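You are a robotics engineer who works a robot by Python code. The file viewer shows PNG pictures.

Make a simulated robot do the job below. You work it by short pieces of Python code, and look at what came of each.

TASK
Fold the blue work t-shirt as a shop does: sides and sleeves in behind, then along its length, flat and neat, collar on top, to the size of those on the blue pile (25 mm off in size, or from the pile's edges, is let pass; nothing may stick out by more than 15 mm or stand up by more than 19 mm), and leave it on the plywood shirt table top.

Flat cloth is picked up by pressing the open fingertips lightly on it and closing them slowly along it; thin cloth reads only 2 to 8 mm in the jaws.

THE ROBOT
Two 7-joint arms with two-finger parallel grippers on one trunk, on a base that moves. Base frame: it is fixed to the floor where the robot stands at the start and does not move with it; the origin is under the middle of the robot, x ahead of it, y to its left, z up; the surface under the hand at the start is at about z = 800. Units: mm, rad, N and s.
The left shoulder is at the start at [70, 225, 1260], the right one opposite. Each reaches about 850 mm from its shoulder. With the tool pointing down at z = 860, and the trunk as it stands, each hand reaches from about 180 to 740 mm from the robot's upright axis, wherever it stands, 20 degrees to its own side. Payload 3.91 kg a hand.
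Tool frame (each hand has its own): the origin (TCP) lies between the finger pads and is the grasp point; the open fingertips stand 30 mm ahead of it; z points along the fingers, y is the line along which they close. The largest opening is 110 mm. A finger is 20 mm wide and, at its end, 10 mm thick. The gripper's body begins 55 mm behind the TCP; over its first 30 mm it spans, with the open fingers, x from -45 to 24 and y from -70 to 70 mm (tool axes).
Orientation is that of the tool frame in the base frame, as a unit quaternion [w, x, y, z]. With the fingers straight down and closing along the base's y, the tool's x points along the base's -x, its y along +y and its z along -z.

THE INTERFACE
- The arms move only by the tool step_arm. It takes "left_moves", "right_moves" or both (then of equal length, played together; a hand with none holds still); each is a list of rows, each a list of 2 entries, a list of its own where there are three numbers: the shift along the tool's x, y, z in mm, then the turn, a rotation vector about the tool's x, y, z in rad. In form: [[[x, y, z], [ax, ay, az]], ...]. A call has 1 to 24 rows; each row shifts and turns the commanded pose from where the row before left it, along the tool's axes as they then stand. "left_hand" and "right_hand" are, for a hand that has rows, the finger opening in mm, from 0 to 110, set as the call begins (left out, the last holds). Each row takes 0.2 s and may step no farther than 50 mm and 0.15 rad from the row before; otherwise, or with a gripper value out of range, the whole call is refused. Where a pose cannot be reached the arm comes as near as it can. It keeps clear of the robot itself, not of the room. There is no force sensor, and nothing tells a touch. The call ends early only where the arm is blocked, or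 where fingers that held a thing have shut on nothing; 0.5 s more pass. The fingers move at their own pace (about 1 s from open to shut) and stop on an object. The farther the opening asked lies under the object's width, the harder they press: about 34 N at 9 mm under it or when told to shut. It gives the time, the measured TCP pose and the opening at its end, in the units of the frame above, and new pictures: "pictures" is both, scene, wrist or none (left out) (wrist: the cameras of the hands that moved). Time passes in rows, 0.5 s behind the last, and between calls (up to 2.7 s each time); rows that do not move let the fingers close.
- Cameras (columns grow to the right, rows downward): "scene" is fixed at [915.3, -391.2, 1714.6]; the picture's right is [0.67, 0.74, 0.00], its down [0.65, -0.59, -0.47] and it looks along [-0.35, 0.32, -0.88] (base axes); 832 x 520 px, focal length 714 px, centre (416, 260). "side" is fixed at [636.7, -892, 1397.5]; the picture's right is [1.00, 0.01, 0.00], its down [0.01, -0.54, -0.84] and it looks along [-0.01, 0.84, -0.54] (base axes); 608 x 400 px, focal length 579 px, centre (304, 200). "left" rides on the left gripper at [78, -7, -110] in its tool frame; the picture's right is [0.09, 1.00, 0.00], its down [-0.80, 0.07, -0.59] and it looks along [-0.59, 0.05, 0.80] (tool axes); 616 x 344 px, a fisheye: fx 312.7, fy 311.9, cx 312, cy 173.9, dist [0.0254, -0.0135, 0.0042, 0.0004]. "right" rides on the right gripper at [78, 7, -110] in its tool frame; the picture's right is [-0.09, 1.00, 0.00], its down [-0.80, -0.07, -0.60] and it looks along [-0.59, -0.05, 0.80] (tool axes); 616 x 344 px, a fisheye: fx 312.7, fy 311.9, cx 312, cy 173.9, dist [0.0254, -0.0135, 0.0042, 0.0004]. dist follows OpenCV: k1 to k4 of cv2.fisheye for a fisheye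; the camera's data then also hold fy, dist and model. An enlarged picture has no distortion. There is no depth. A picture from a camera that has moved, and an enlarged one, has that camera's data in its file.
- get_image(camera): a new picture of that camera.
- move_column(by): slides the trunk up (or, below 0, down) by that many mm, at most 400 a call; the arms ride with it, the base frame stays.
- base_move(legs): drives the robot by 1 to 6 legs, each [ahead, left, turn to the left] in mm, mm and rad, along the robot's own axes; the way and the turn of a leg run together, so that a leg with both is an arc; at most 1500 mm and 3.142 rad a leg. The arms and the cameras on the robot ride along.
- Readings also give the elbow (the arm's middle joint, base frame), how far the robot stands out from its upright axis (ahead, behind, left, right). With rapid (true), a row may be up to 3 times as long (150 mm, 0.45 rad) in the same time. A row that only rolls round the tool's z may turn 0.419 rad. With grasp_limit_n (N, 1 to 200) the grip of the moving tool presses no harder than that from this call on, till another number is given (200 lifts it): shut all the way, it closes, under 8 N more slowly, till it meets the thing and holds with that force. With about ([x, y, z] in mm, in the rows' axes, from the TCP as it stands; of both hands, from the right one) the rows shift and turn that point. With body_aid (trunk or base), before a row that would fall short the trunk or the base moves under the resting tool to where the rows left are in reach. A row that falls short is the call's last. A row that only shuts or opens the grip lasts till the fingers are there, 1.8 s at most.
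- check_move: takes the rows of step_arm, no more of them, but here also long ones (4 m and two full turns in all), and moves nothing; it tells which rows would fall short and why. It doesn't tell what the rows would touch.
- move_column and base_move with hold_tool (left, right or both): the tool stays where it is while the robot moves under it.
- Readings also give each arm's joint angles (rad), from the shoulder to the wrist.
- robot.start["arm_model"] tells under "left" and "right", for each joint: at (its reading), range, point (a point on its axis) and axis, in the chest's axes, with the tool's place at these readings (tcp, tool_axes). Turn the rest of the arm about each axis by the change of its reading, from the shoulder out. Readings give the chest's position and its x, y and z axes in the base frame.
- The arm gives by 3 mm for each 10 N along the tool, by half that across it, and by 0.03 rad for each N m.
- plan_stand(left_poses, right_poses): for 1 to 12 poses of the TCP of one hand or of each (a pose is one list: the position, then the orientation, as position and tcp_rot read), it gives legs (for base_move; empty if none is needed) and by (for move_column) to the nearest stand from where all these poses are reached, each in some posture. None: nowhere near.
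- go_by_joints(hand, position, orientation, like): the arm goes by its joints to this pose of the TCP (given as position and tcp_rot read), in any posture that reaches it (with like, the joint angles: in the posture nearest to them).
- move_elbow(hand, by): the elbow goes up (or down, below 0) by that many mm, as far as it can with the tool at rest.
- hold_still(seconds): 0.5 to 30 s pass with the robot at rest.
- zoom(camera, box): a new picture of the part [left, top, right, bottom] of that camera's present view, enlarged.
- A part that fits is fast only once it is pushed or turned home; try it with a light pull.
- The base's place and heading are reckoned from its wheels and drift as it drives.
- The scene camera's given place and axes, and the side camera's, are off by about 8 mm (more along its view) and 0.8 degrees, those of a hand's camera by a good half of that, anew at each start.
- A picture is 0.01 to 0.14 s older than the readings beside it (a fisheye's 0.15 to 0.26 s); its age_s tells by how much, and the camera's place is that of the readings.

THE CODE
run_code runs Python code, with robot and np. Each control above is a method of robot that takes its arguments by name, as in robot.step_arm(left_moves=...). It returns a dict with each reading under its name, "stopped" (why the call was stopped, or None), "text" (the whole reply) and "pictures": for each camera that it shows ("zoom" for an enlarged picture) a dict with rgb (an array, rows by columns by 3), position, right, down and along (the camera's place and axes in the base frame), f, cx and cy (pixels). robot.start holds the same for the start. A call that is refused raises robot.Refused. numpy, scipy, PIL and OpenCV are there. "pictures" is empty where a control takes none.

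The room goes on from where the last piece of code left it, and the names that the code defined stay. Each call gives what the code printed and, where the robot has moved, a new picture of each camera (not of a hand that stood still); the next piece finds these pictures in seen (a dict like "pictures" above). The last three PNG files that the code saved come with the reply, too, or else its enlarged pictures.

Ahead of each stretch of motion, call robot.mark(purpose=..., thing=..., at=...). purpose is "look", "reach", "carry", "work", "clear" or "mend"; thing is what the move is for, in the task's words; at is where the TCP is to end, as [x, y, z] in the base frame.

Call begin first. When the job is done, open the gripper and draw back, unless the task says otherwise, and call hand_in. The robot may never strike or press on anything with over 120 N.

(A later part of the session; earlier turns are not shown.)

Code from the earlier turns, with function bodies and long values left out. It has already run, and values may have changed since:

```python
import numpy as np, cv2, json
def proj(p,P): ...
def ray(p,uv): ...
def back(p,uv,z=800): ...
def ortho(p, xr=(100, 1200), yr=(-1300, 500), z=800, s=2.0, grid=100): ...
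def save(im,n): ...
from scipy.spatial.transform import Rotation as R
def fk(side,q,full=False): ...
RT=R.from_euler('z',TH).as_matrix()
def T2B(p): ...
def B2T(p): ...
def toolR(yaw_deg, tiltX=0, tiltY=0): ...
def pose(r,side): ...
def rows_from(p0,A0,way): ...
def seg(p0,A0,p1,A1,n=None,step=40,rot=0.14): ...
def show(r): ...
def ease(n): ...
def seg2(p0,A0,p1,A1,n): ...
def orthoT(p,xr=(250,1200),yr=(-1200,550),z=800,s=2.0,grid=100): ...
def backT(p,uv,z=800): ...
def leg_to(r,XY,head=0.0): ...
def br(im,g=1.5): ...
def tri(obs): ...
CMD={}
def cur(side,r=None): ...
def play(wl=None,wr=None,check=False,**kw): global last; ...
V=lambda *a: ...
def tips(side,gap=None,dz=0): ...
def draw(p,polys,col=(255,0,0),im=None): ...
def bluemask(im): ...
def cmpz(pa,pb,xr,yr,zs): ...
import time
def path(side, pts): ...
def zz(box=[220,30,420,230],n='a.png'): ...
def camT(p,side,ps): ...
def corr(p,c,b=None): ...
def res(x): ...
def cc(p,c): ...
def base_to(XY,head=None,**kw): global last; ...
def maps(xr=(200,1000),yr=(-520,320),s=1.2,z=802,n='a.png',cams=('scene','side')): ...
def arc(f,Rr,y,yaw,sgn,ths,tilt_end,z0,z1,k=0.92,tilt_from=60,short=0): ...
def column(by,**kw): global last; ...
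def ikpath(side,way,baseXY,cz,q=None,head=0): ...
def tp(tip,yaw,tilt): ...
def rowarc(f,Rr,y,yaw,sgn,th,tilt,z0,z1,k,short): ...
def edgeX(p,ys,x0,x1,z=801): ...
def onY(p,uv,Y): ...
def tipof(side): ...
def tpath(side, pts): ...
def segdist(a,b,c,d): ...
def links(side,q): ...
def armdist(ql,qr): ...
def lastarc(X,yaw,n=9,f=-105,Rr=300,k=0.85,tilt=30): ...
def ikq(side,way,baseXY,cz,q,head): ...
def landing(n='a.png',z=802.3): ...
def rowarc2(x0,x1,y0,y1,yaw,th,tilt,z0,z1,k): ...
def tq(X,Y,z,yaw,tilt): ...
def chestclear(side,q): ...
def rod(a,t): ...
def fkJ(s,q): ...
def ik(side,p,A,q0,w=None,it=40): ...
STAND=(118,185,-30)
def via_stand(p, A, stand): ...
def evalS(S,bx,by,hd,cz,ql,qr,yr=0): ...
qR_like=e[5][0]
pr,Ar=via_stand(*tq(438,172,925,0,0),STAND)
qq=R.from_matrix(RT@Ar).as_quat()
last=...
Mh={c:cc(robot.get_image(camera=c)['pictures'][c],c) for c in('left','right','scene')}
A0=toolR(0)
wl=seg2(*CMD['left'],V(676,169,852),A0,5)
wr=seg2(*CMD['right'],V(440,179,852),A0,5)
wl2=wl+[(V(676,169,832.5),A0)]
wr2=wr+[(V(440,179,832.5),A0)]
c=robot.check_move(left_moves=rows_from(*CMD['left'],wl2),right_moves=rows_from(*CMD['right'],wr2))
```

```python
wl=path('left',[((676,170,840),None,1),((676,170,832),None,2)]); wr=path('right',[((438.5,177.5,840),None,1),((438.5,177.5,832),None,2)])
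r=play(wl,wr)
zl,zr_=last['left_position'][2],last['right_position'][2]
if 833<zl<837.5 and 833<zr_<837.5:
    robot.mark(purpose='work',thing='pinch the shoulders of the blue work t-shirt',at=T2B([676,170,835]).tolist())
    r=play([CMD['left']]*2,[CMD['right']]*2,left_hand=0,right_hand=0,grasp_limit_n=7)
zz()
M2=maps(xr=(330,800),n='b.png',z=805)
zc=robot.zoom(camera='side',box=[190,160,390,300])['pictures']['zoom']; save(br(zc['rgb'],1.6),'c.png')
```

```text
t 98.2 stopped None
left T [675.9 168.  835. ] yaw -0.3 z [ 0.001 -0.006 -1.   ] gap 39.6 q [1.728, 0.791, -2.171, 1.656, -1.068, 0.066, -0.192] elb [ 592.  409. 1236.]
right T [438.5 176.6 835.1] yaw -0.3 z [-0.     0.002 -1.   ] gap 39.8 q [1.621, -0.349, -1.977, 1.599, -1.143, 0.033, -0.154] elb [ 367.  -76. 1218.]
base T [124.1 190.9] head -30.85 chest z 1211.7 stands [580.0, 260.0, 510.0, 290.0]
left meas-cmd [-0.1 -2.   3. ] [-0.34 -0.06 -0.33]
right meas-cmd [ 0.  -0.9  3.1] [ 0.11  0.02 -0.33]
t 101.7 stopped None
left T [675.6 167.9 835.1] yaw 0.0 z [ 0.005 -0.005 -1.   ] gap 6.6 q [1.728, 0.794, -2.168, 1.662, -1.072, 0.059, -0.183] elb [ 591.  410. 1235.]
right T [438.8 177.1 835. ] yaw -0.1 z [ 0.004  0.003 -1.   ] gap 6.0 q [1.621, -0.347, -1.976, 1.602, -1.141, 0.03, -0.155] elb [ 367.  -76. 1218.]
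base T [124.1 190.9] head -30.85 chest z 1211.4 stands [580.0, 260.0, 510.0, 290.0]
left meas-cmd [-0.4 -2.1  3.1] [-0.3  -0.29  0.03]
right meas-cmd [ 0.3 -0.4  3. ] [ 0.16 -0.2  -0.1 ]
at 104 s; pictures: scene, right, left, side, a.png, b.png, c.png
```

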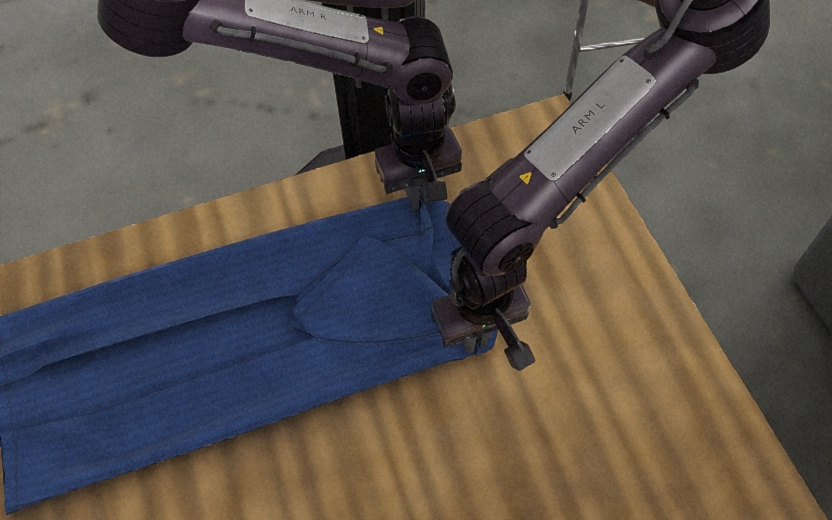

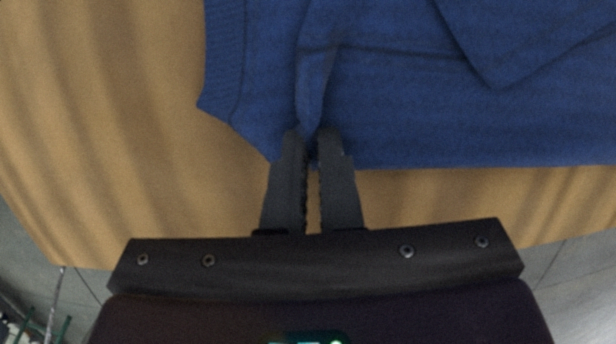

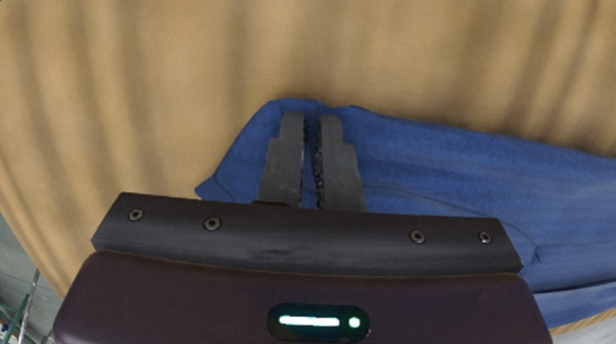

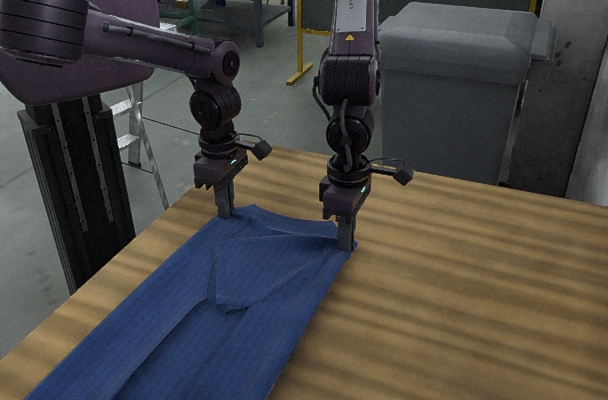

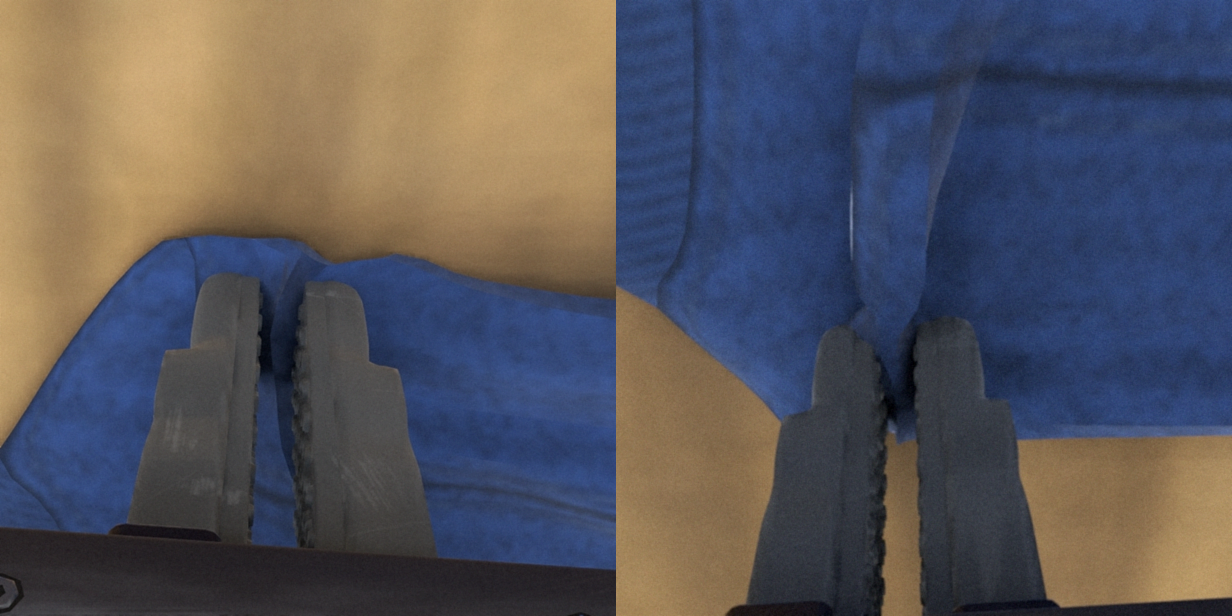

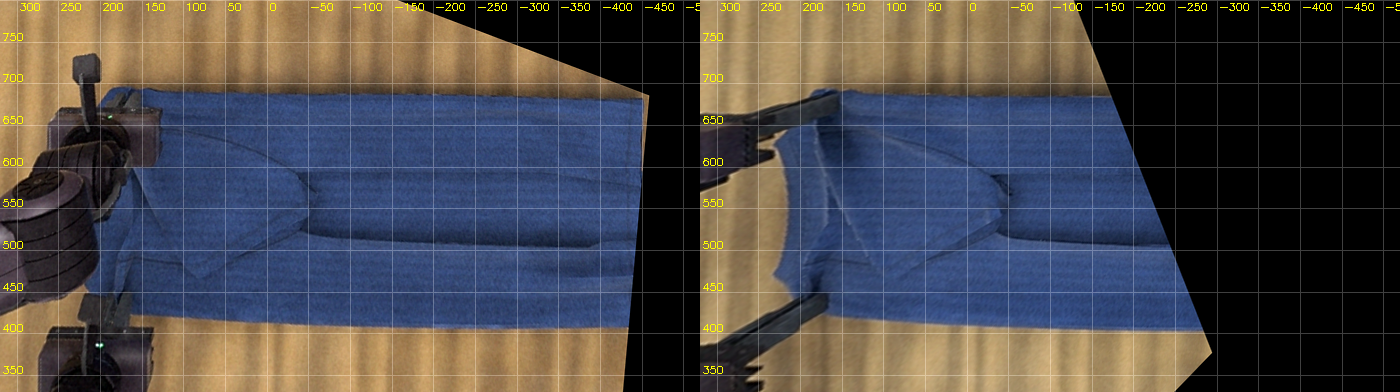

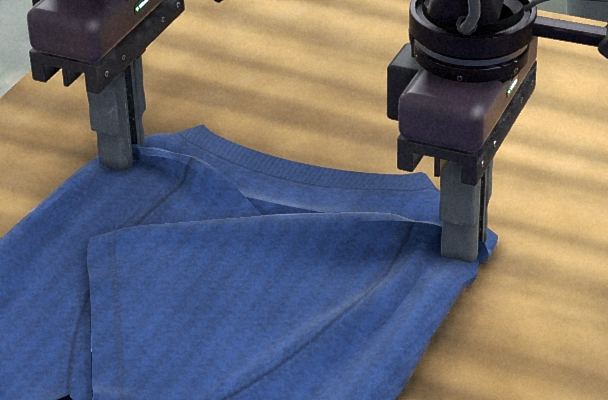

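```python
def two(pts,dx=0):
    # pts: (Y of near tip, z, tilt); far hand 8 mm less in Y
    return [tq(676+dx,y-7,z,0,t) for y,z,t in pts],[tq(438.5+dx,y,z,0,t) for y,z,t in pts]
P=[(177,812,0),(175,826,0),(171,844,1),(164,864,2),(155,885,4),(143,906,6),(129,926,8),(113,944,10),(96,959,12),(80,970,14),(70,975,15)]
wl,wr=two(P)
c=robot.check_move(left_moves=rows_from(*CMD['left'],wl),right_moves=rows_from(*CMD['right'],wr)); print(c['text'])
if 'every row' in c['text']:
    robot.mark(purpose='work',thing='fold the blue work t-shirt along its length',at=T2B([676,-385,850]).tolist())
    r=play(wl,wr,grasp_limit_n=25)
    M2=maps(xr=(330,800),n='b.png',z=803)
    zc=robot.zoom(camera='side',box=[130,120,410,360])['pictures']['zoom']; save(br(zc['rgb'],1.6),'c.png')
```

```text
every row is in reach
t 110.3 stopped None
left T [ 674.7   53.  1004.2] yaw -0.2 z [ 0.     0.258 -0.966] gap 3.6 q [2.114, 0.138, -2.375, 1.318, -1.328, 0.693, -0.091] elb [ 539.  239. 1353.]
right T [ 437.8   60.5 1004.4] yaw -0.2 z [ 0.003  0.263 -0.965] gap 3.6 q [1.833, 0.323, -1.651, 2.012, -1.211, 0.316, -0.34] elb [ 273. -247. 1285.]
base T [124.1 190.9] head -30.85 chest z 1210.7 stands [650.0, 260.0, 330.0, 360.0]
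left meas-cmd [-1.3 -2.3  0.2] [-0.03  0.03 -0.15]
right meas-cmd [-0.7 -1.8  0.4] [ 0.23 -0.15 -0.18]
at 111 s; pictures: scene, right, left, side, b.png, c.png
```

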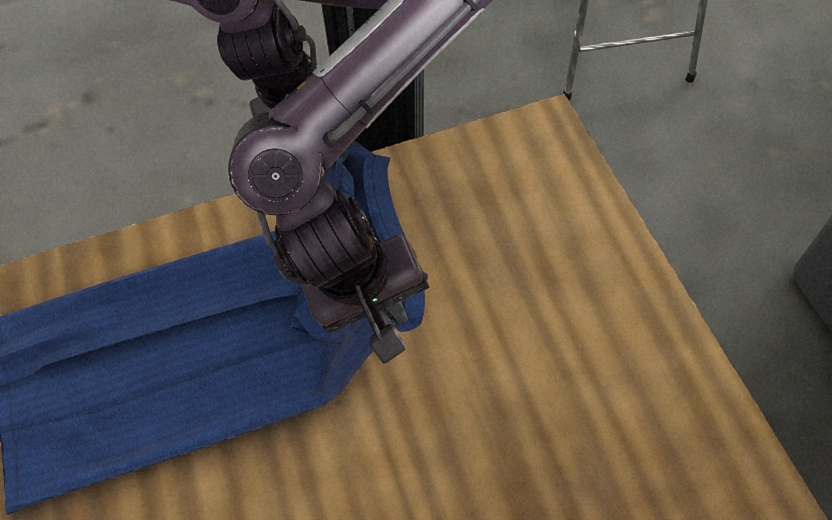

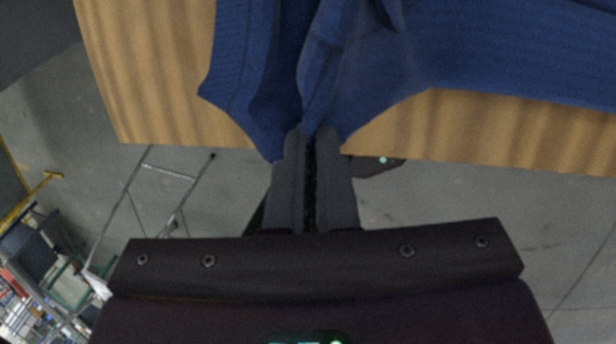

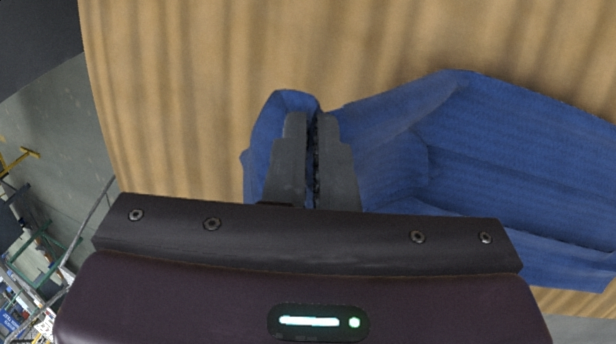

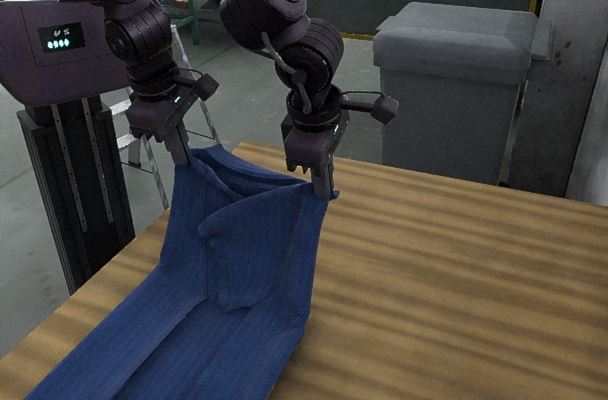

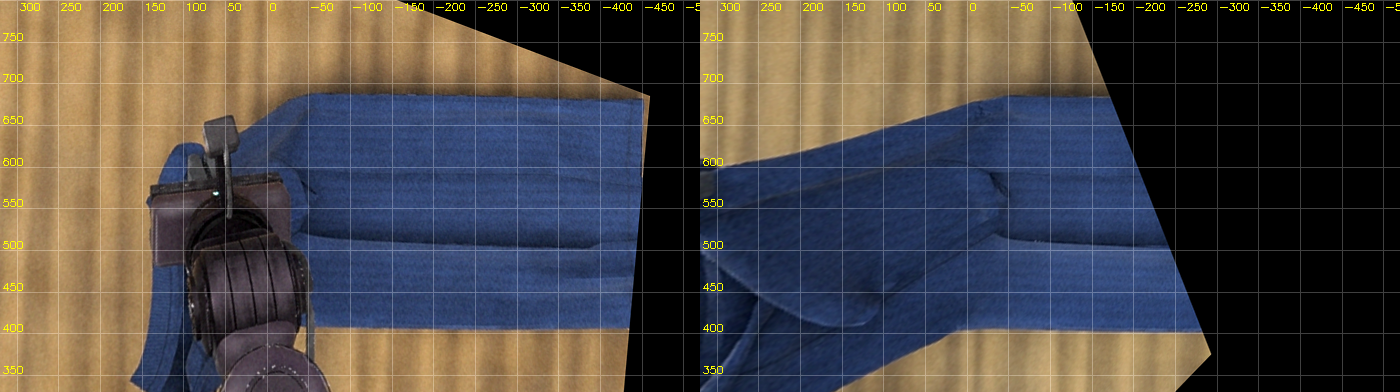

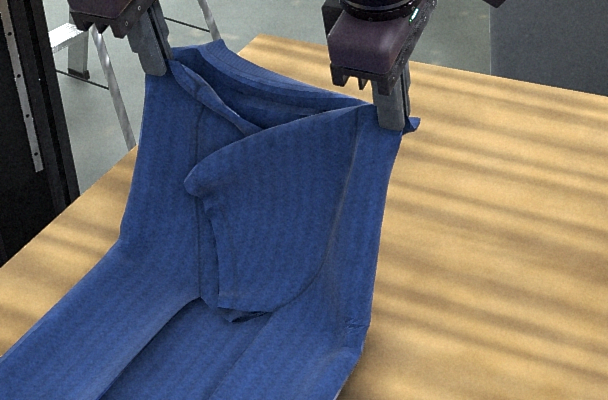

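```python
def baseT():
    b=last['robot x, y, heading']; return B2T([b[0],b[1],0])[:2]
b=baseT(); r=base_to((b[0]-3,b[1]-150))
M2=maps(xr=(330,800),n='b.png',z=803)
zc=robot.zoom(camera='side',box=[80,150,380,400])['pictures']['zoom']; save(br(zc['rgb'],1.8),'c.png')
zz(box=[280,20,560,240])
```

```text
leg [  74.335 -130.32     0.   ]
t 112.5 stopped None
left T [ 671.4  -96.  1004.4] yaw 0.1 z [-0.003  0.26  -0.966] gap 3.6 q [2.114, 0.138, -2.375, 1.319, -1.328, 0.693, -0.089] elb [ 535.   90. 1353.]
right T [ 434.2  -89.  1004.3] yaw -0.1 z [ 0.003  0.263 -0.965] gap 3.6 q [1.833, 0.321, -1.649, 2.016, -1.211, 0.314, -0.339] elb [ 270. -397. 1284.]
base T [120.   41.3] head -30.56 chest z 1210.7 stands [650.0, 260.0, 330.0, 360.0]
at 114 s; pictures: scene, right, left, side, b.png, c.png, a.png
```

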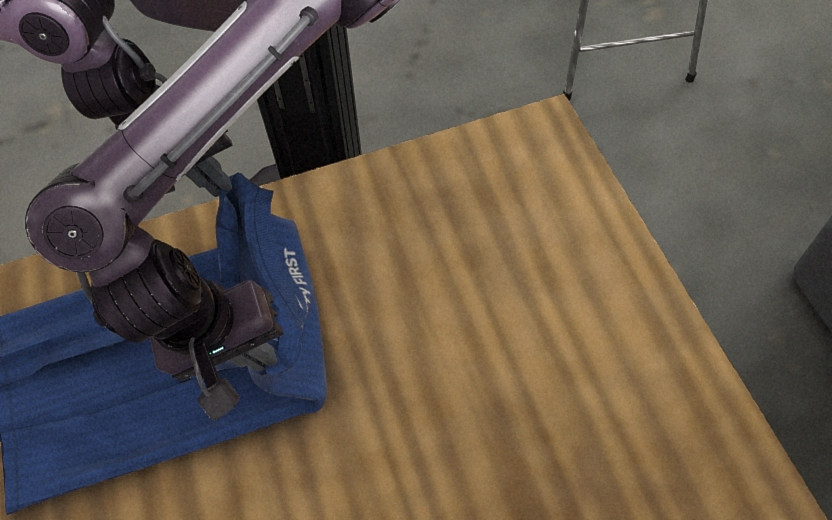

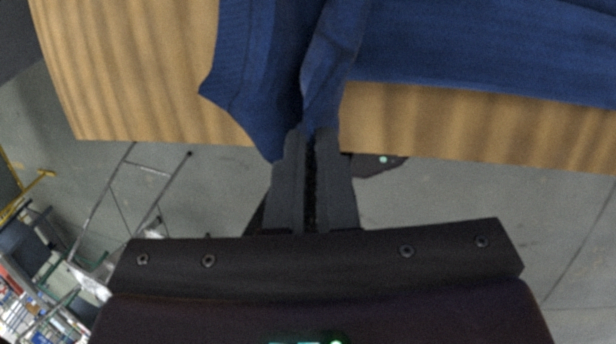

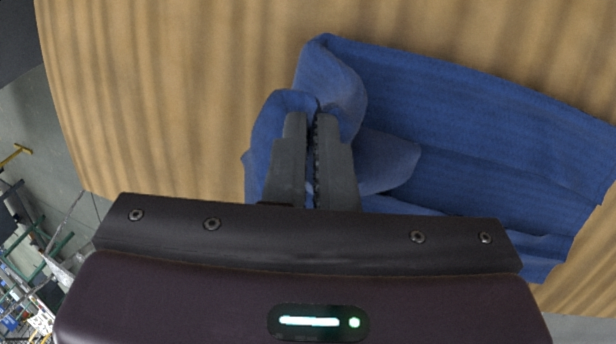

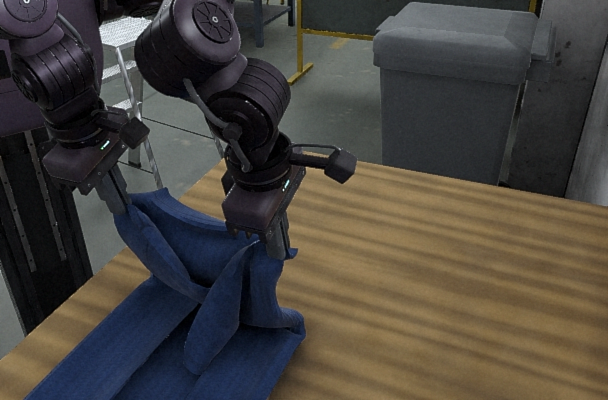

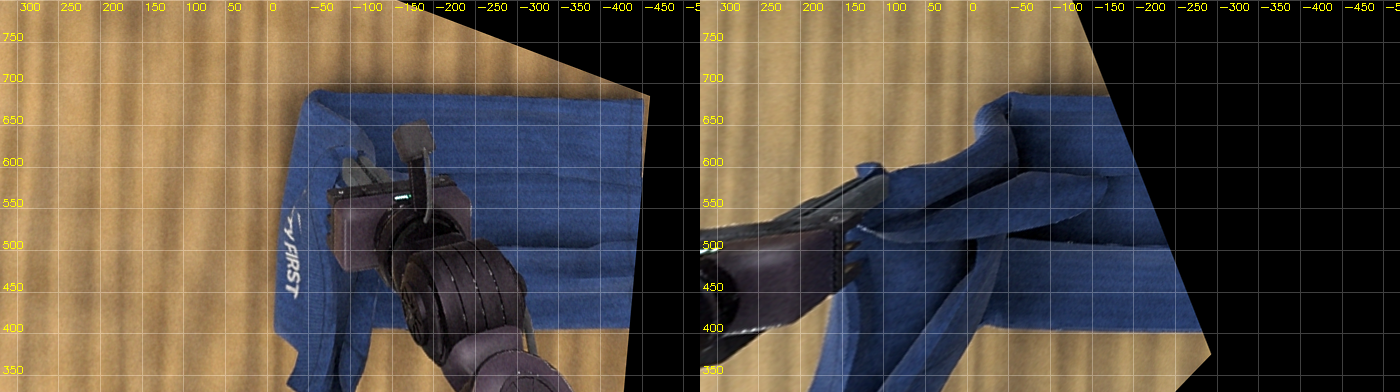

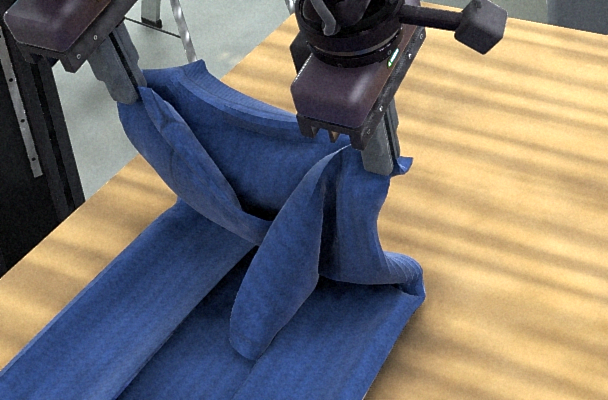

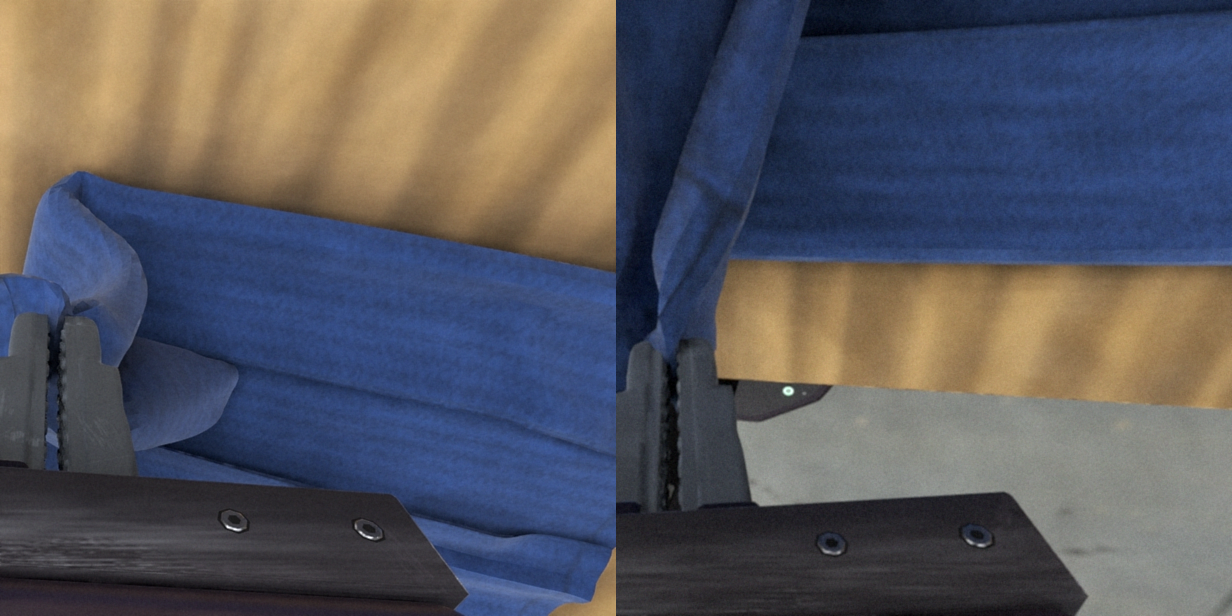

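```python
pl=cc(seen['left'],'left'); print('hem by left cam',backT(pl,[(603,205),(541,281)],803).round(0),'sleeve tip',tri([(pl,(420,150)),(cc(seen['side'],'side'),(200,374))]))
print(tipof('left'),tipof('right'))
tl,tr=tipof('left'),tipof('right')
def both(offs):
    return [tq(tl[0]+dx,tl[1]+dy,z,0,t) for dx,dy,z,t in offs],[tq(tr[0]+dx,tr[1]+dy,z,0,t) for dx,dy,z,t in offs]
for D in(60,45,30,15):
    wl,wr=both([(1,-D*.25,967,15),(2,-D*.5,955,15),(3,-D*.75,942,15),(3,-D,930,15)])
    c=robot.check_move(left_moves=rows_from(*CMD['left'],wl),right_moves=rows_from(*CMD['right'],wr)); print(D,c['text'])
    if 'every row' in c['text']: break
```

```text
hem by left cam [[ 578. -452.  803.]
 [ 415. -445.  803.]] sleeve tip (array([ 591.2, -172.5,  812.5]), array([1.7, 1.7]))
[671.36254407 -88.2458723  975.43088554] [434.30103878 -81.14592273 975.35444612]
60 every row is in reach
at 114 s; pictures: scene, side
```

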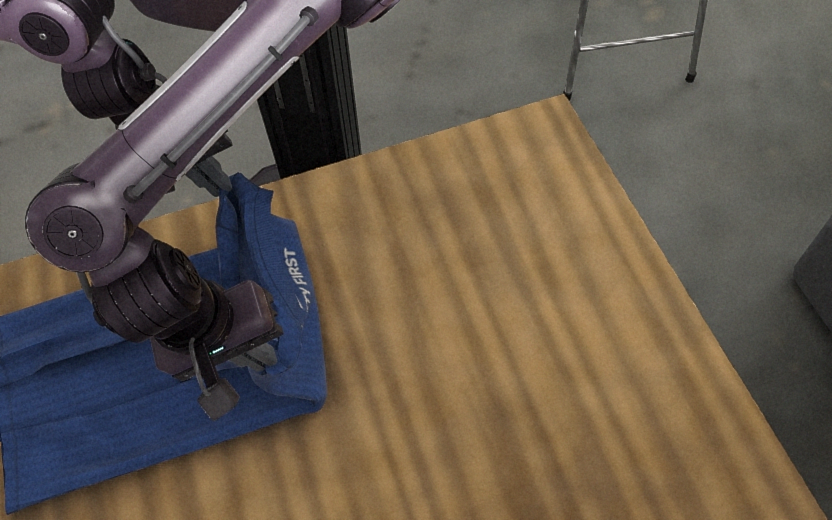

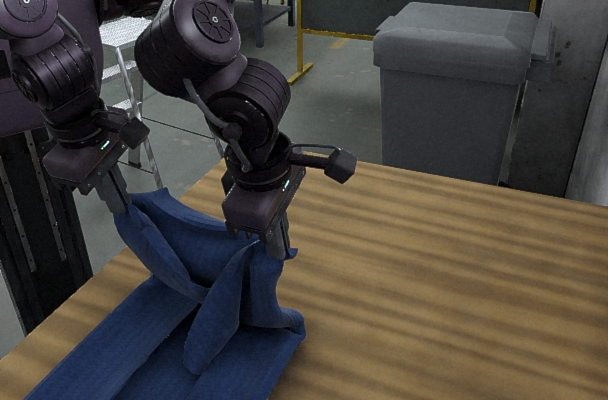

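```python
r=play(wl,wr)
b=baseT(); r=base_to((b[0]+2,b[1]-85))
M2=maps(xr=(330,800),n='b.png',z=803)
zc=robot.zoom(camera='side',box=[30,180,360,400])['pictures']['zoom']; save(br(zc['rgb'],1.8),'c.png')
zz(box=[180,20,460,240])
```

```text
t 115.4 stopped None
left T [ 675.3 -155.8  958.7] yaw 0.1 z [-0.002  0.258 -0.966] gap 3.6 q [1.934, -0.08, -2.436, 1.0, -1.304, 0.764, -0.12] elb [ 520.   24. 1303.]
right T [ 437.6 -149.1  958.8] yaw -0.0 z [ 0.     0.256 -0.967] gap 3.6 q [1.77, 0.457, -1.763, 1.995, -1.18, 0.251, -0.531] elb [ 243. -426. 1262.]
base T [120.   41.4] head -30.56 chest z 1210.6 stands [680.0, 260.0, 290.0, 410.0]
left meas-cmd [ 0.9  0.2 -0.3] [-0.05  0.12  0.08]
right meas-cmd [ 0.3 -0.2 -0.2] [-0.14 -0.   -0.05]
leg [ 44.94  -72.176   0.   ]
t 117.2 stopped None
left T [ 676.  -243.   959.1] yaw -0.1 z [ 0.003  0.261 -0.965] gap 3.6 q [1.937, -0.077, -2.431, 1.009, -1.304, 0.756, -0.115] elb [ 521.  -61. 1304.]
right T [ 438.3 -236.2  958.9] yaw -0.1 z [ 0.002  0.259 -0.966] gap 3.6 q [1.768, 0.463, -1.763, 1.998, -1.178, 0.251, -0.531] elb [ 244. -514. 1262.]
base T [123.2 -47.7] head -30.45 chest z 1210.6 stands [680.0, 260.0, 290.0, 410.0]
at 118 s; pictures: scene, right, left, side, b.png, c.png, a.png
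```

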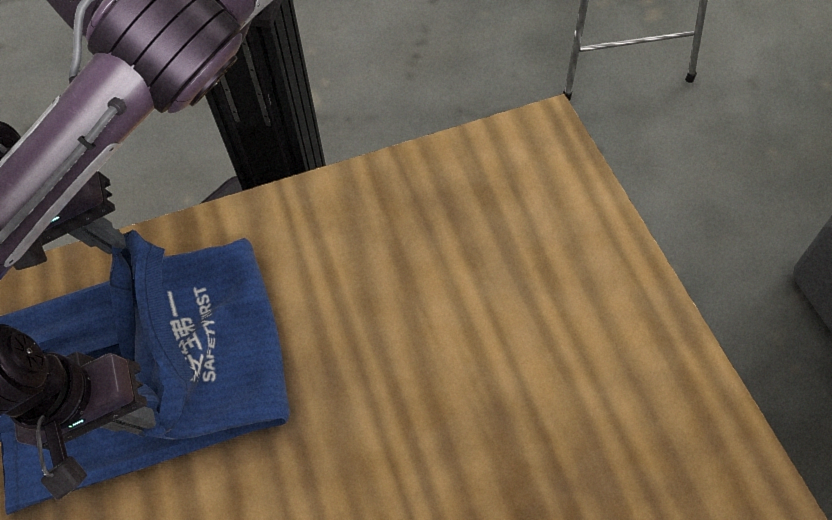

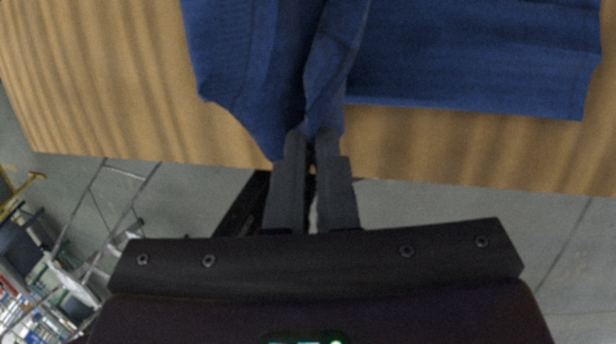

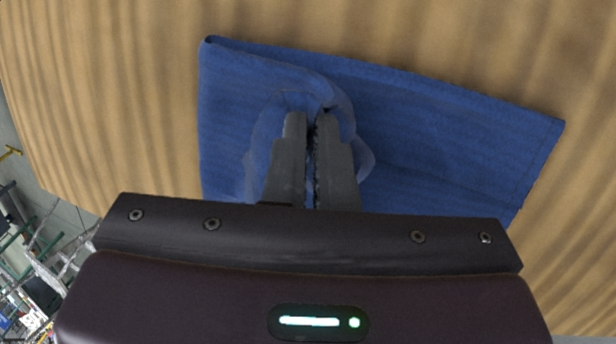

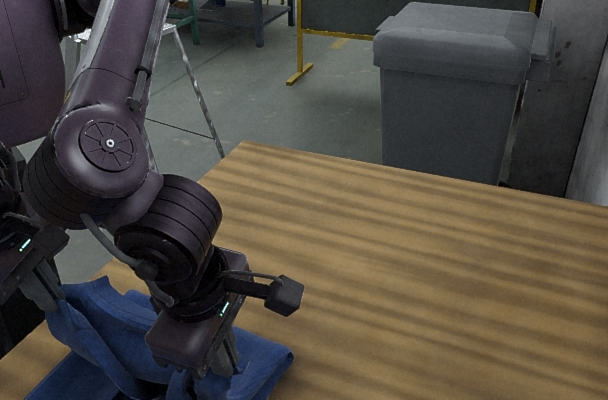

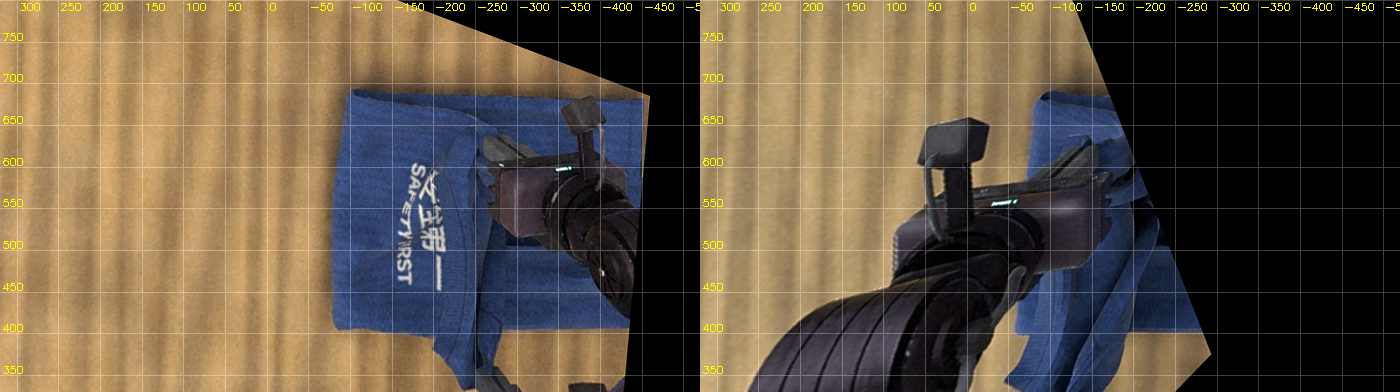

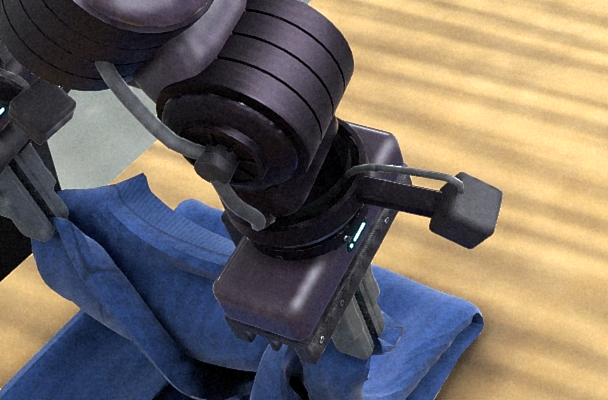

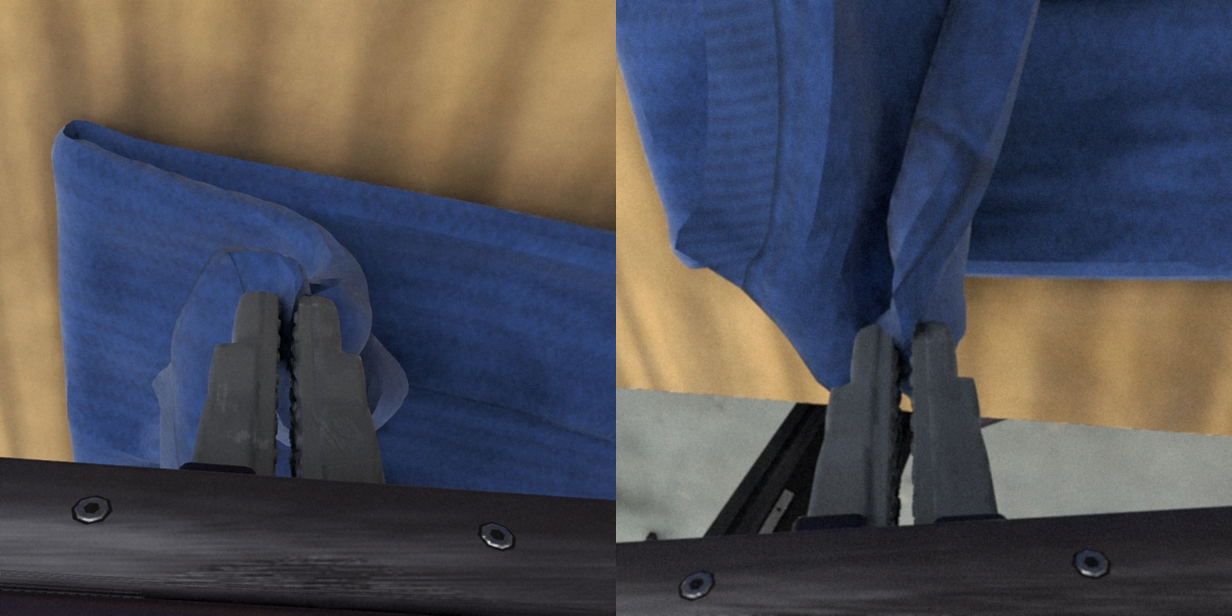

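```python
def evalP(PL,PR,bx,by,hd,cz):
    QL,EL=ikq('left',PL,(bx,by),cz,np.array(last['left_joint angles']),hd); QR,ER=ikq('right',PR,(bx,by),cz,np.array(last['right_joint angles']),hd)
    return max(EL),max(ER),int(min(armdist(a,b) for a,b in zip(QL,QR))),int(min(min(chestclear('left',a),chestclear('right',b)) for a,b in zip(QL,QR)))
t0=time.time()
for tl_ in(38,30):
    PL=[tq(676,-235,928,0,15),tq(673,-310,875,0,(15+tl_)/2),tq(670,-385,824,0,tl_),tq(670,-400,822,0,10),tq(670,-490,818,0,0)]
    PR=[tq(438,-228,928,0,15),tq(435,-308,875,0,(15+tl_)/2),tq(432,-389,824,0,tl_),tq(432,-400,822,0,10),tq(432,-490,818,0,0)]
    res2=[]
    for hd in(-30,-38,-46):
        for bx in(150,180,210):
            for by in(-160,-200,-240,-280,-320):
                e=evalP(PL,PR,bx,by,hd,1210); res2.append((e[0]+e[1],-e[3],hd,bx,by)+e)
    print(tl_); [print(x) for x in sorted(res2)[:10]]
print(time.time()-t0)
```

```text
38
(0, -75, -30, 180, -320, 0, 0, 153, 75)
(0, -72, -38, 180, -280, 0, 0, 153, 72)
(0, -50, -46, 210, -240, 0, 0, 153, 50)
(0, -45, -30, 210, -320, 0, 0, 149, 45)
(0, -44, -38, 210, -280, 0, 0, 153, 44)
(1, -75, -46, 180, -240, 1, 0, 153, 75)
(2, -62, -30, 210, -280, 2, 0, 152, 62)
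(3, -68, -38, 210, -240, 3, 0, 152, 68)
(4, -79, -46, 210, -200, 4, 0, 151, 79)
(7, -104, -30, 150, -320, 7, 0, 150, 104)
30
(0, -122, -46, 150, -200, 0, 0, 153, 122)
(0, -121, -46, 180, -160, 0, 0, 153, 121)
(0, -116, -38, 150, -240, 0, 0, 153, 116)
(0, -115, -30, 150, -280, 0, 0, 153, 115)
(0, -114, -38, 180, -200, 0, 0, 153, 114)
(0, -108, -30, 180, -240, 0, 0, 153, 108)
(0, -104, -46, 210, -160, 0, 0, 153, 104)
(0, -104, -30, 150, -320, 0, 0, 153, 104)
(0, -101, -38, 150, -280, 0, 0, 153, 101)
(0, -100, -46, 180, -200, 0, 0, 153, 100)
1.5560293197631836
at 118 s; pictures: none, as the robot has not moved
```

```python
r=base_to((172,-308),hold_tool='both')
print(tipof('left'),tipof('right'))
Mh={c:cc(robot.get_image(camera=c)['pictures'][c],c) for c in('left','right','scene')}
save(np.hstack([br(orthoT(Mh[c],(300,760),(-520,0),803,1.1,50),1.4) for c in('left','right','scene')]),'a.png')
def edgeY(p,xs,y0,y1,z=801):
    out=[]
    for x in xs:
        ys=np.arange(y1,y0,-0.5); im=orthoT(p,(x-4,x+4),(y0,y1),z,0.5,0).astype(float).mean(0)
        c=(im[:,0]-im[:,2])/(im.sum(1)+1); d=np.abs(np.convolve(c,[1,1,1,0,-1,-1,-1],'same')); d[:4]=0;d[-4:]=0
        out.append(float(ys[np.argmax(d)]))
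    return out
print('hem L',edgeY(Mh['left'],[600,640,670],-480,-420),'hem R',edgeY(Mh['right'],[420,450,480],-480,-420),'scene',edgeY(Mh['scene'],[640,670],-460,-420))
print('far edge L',edgeX(Mh['left'],[-300,-350,-420],660,710,803),'near edge R',edgeX(Mh['right'],[-300,-350,-420],385,430,803))
```

```text
leg [ 173.94  -199.683    0.   ]
t 123.7 stopped None
left T [ 674.5 -241.8  958.8] yaw -0.1 z [ 0.002  0.257 -0.966] gap 3.6 q [2.307, 0.777, -2.506, 2.019, -1.3, 0.293, -0.035] elb [ 596.  -63. 1349.]
right T [ 437.4 -235.6  959.2] yaw -0.0 z [ 0.     0.256 -0.967] gap 3.6 q [1.702, -0.29, -1.62, 1.829, -1.194, 0.086, 0.044] elb [ 408. -588. 1247.]
base T [ 166.6 -306.6] head -30.56 chest z 1211.0 stands [510.0, 260.0, 510.0, 290.0]
[ 674.59465365 -234.1200384   929.80595825] [ 437.40752623 -227.93555089  930.20306534]
hem L [-441.0, -441.5, -444.5] hem R [-452.0, -449.0, -456.5] scene [-451.5, -453.0]
far edge L [684.0, 682.5, 682.0] near edge R [408.5, 409.5, 411.0]
at 124 s; pictures: scene, side, a.png
```

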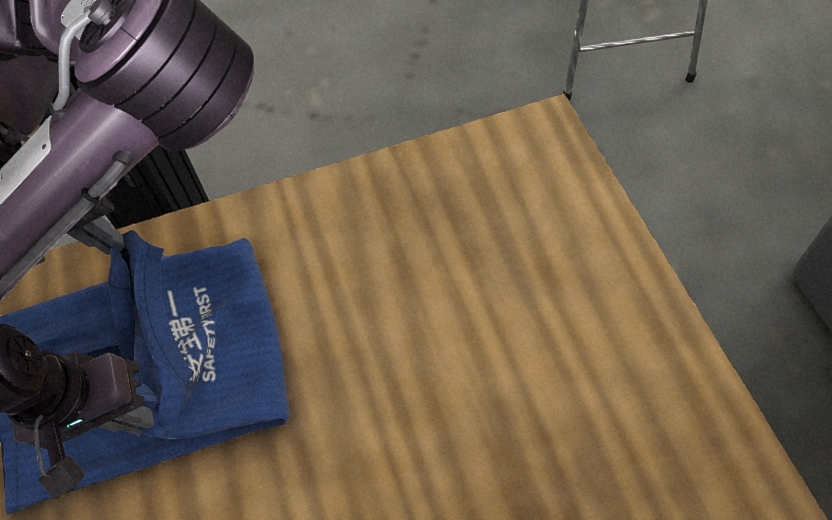

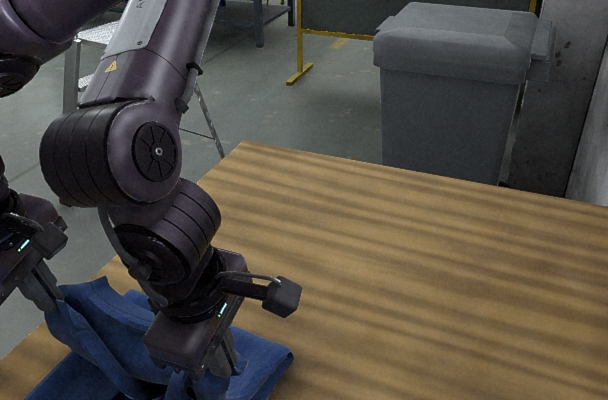

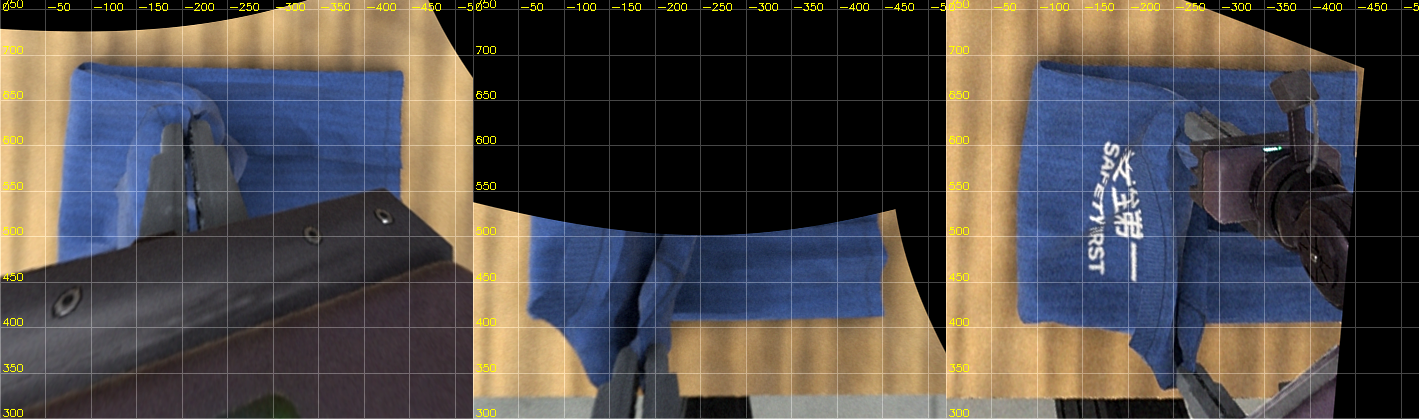

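```python
tl,tr=tipof('left'),tipof('right')
eL=V(667.5,-372,826); eR=V(430,-378,826); n=10
ss=ease(n)
wl=[tq(*(tl+(eL-tl)*s),0,15+20*s) for s in ss]; wr=[tq(*(tr+(eR-tr)*s),0,15+20*s) for s in ss]
c=robot.check_move(left_moves=rows_from(*CMD['left'],wl),right_moves=rows_from(*CMD['right'],wr)); print(c['text'])
if 'every row' in c['text']:
    robot.mark(purpose='work',thing='fold the blue work t-shirt along its length',at=T2B(wl[-1][0]).tolist())
    r=play(wl,wr)
    Mh={c:cc(robot.get_image(camera=c)['pictures'][c],c) for c in('left','right','scene')}
    save(np.hstack([br(orthoT(Mh[c],(300,760),(-520,0),808,1.1,50),1.4) for c in('left','right','scene')]),'b.png')
    zz(box=[170,20,450,240])
    zc=robot.zoom(camera='scene',box=[0,230,340,520])['pictures']['zoom']; save(br(zc['rgb'],1.7),'c.png')
    print('fold',edgeY(Mh['scene'],[430,480,550,620,670],-150,-70,808))
```

```text
every row is in reach
t 127.1 stopped None
left T [ 667.4 -390.4  850.9] yaw 0.0 z [ 0.002  0.576 -0.817] gap 3.6 q [1.735, -0.031, -2.468, 1.225, -1.422, 0.532, 0.007] elb [ 587. -319. 1245.]
right T [ 430.5 -395.7  850. ] yaw -0.1 z [ 0.004  0.577 -0.817] gap 3.6 q [1.408, 0.476, -1.918, 2.039, -0.742, 0.031, -0.641] elb [ 286. -777. 1160.]
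base T [ 166.6 -306.6] head -30.56 chest z 1211.0 stands [600.0, 260.0, 290.0, 420.0]
left meas-cmd [-0.1 -1.2  0.3] [ 0.2  -0.13  0.03]
right meas-cmd [ 0.5 -0.5 -0.6] [ 0.21 -0.2  -0.11]
fold [-130.0, -124.5, -121.5, -123.5, -128.0]
at 127 s; pictures: scene, right, left, side, b.png, a.png, c.png
```

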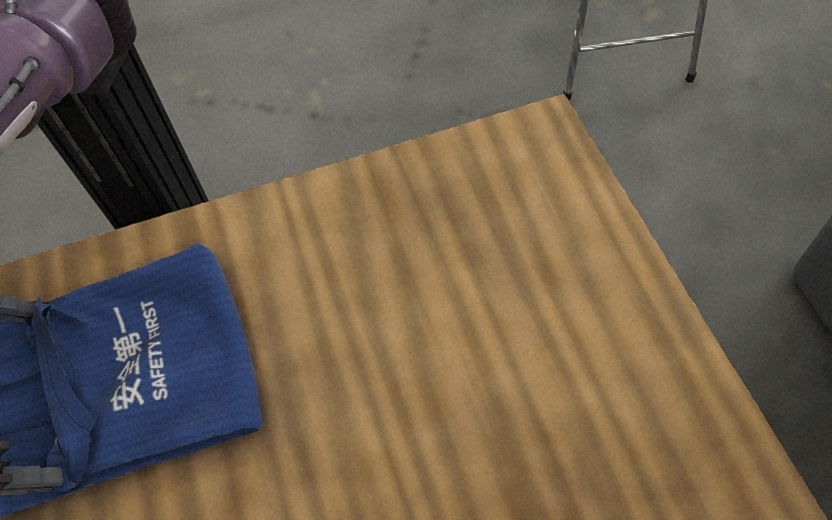

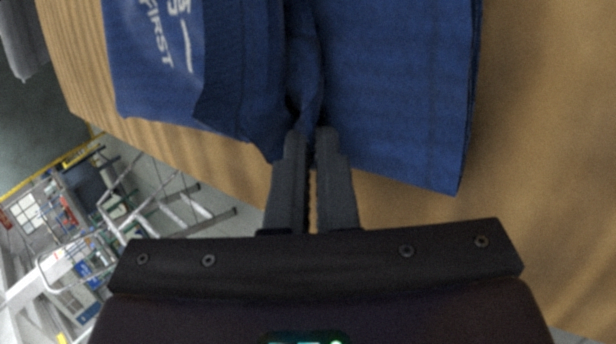

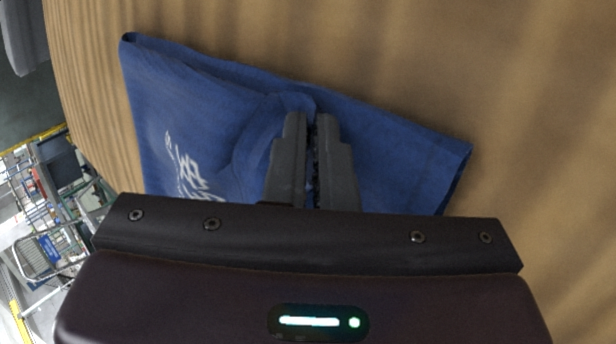

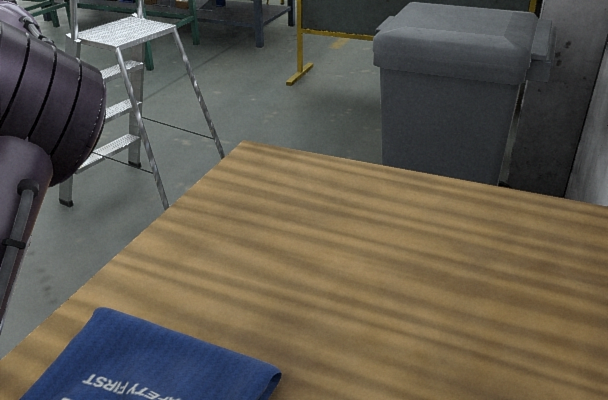

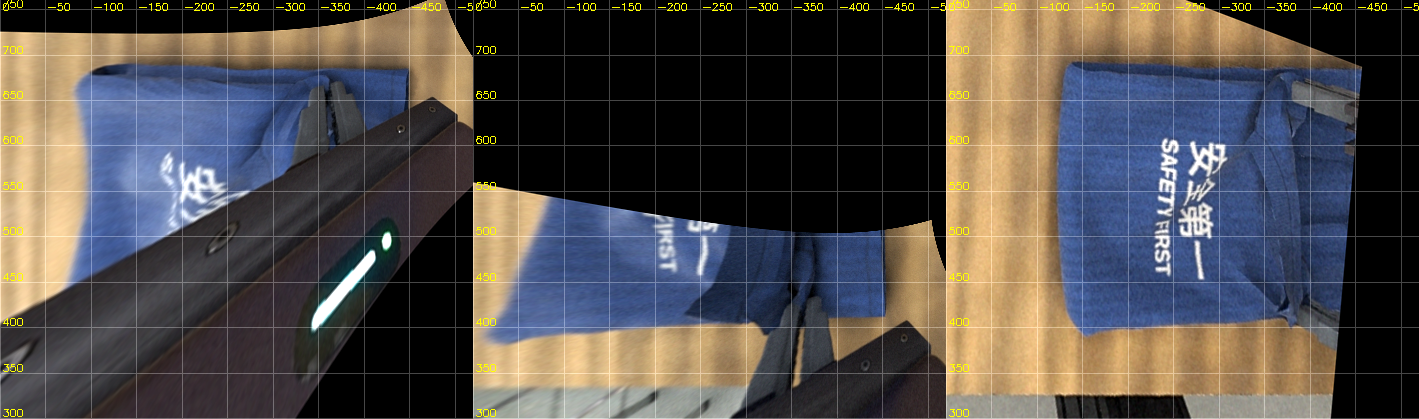

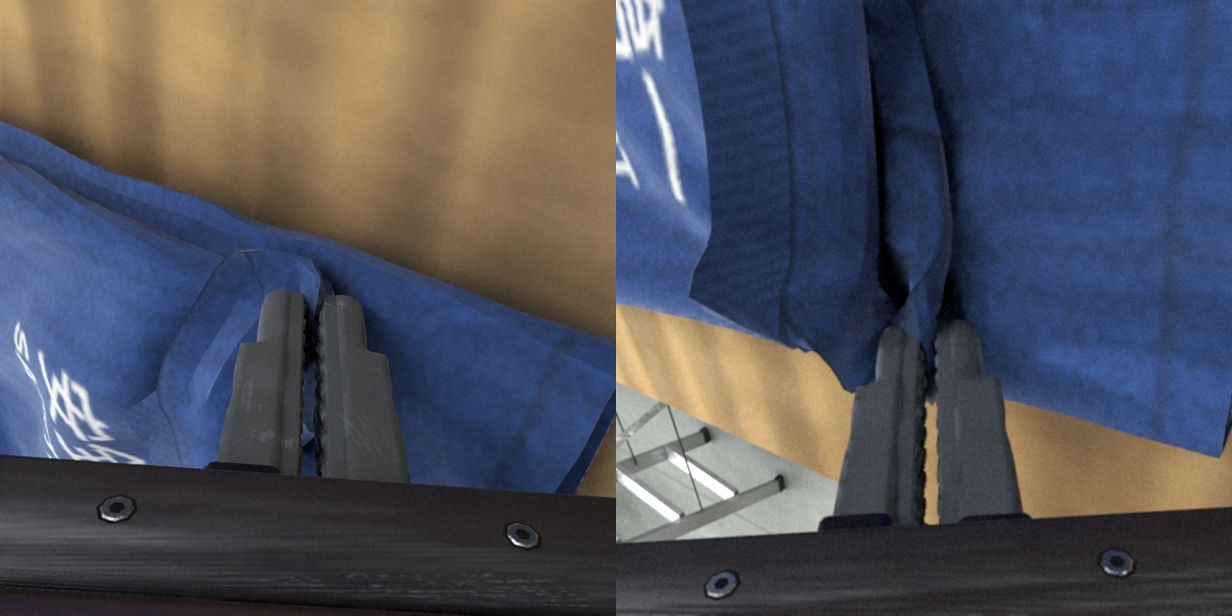

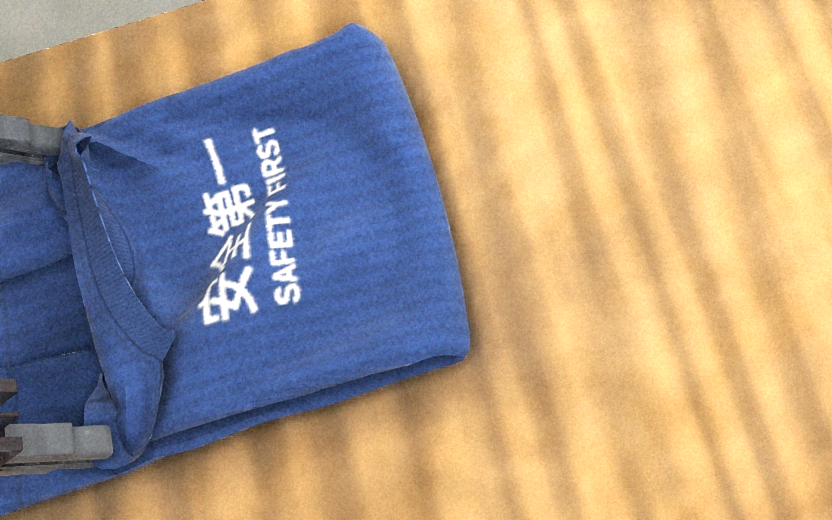

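```python
def grab(cam,box): return cc(robot.zoom(camera=cam,box=box)['pictures']['zoom'],cam)
def sweep(pa,pb,xr,yr,zs,s=1.0,win=21,hp=6):
    sc=[]
    for z in zs:
        I=[]
        for p in(pa,pb):
            im=orthoT(p,xr,yr,z,s,0).astype(np.float32); v=(im.sum(-1)>0).astype(np.float32); g=np.log(im.mean(-1)+8)
            g=cv2.GaussianBlur(g,(0,0),0.8); g=g-cv2.GaussianBlur(g,(0,0),hp); I.append((np.clip(g,-.12,.12),v))
        (a,va),(b,vb)=I; f=lambda x:cv2.GaussianBlur(x,(0,0),win/3)
        n=f(a*b)/np.sqrt(f(a*a)*f(b*b)+1e-12); sc.append(np.where(f(va*vb)>0.95,n,-1))
    sc=np.array(sc); return np.array(zs)[sc.argmax(0)],sc.max(0)
def hmap(H,C,xr,yr,s=1.0,thr=0.4,lo=800,hi=845,up=2,step=30):
    im=cv2.applyColorMap(np.clip((H-lo)/(hi-lo)*255,0,255).astype(np.uint8),cv2.COLORMAP_TURBO)[...,::-1].copy(); im[C<thr]=60
    im=cv2.resize(im,None,fx=up,fy=up,interpolation=cv2.INTER_NEAREST)
    for i in range(step//2,H.shape[0],step):
        for j in range(step//2,H.shape[1],step):
            if C[i,j]>=thr: cv2.putText(im,str(int(round(H[i,j]-800))),(j*up-8,i*up+4),0,0.45,(255,255,255),1,cv2.LINE_AA)
    return im
za=grab('scene',[60,230,300,480]); zb=grab('side',[20,290,300,400])
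xr,yr=(380,720),(-320,-60)
H,C=sweep(za,zb,xr,yr,np.arange(794,852,1.0))
save(np.hstack([hmap(H,C,xr,yr),br(orthoT(za,xr,yr,820,0.5,50),1.6),br(orthoT(zb,xr,yr,820,0.5,50),1.6)]),'a.png'); save(br(zb['rgb'],1.7),'b.png')
zl=grab('left',[100,10,330,200]); save(br(zl['rgb'],1.7),'c.png')
```

```text
at 127 s; pictures: a.png, b.png, c.png
```

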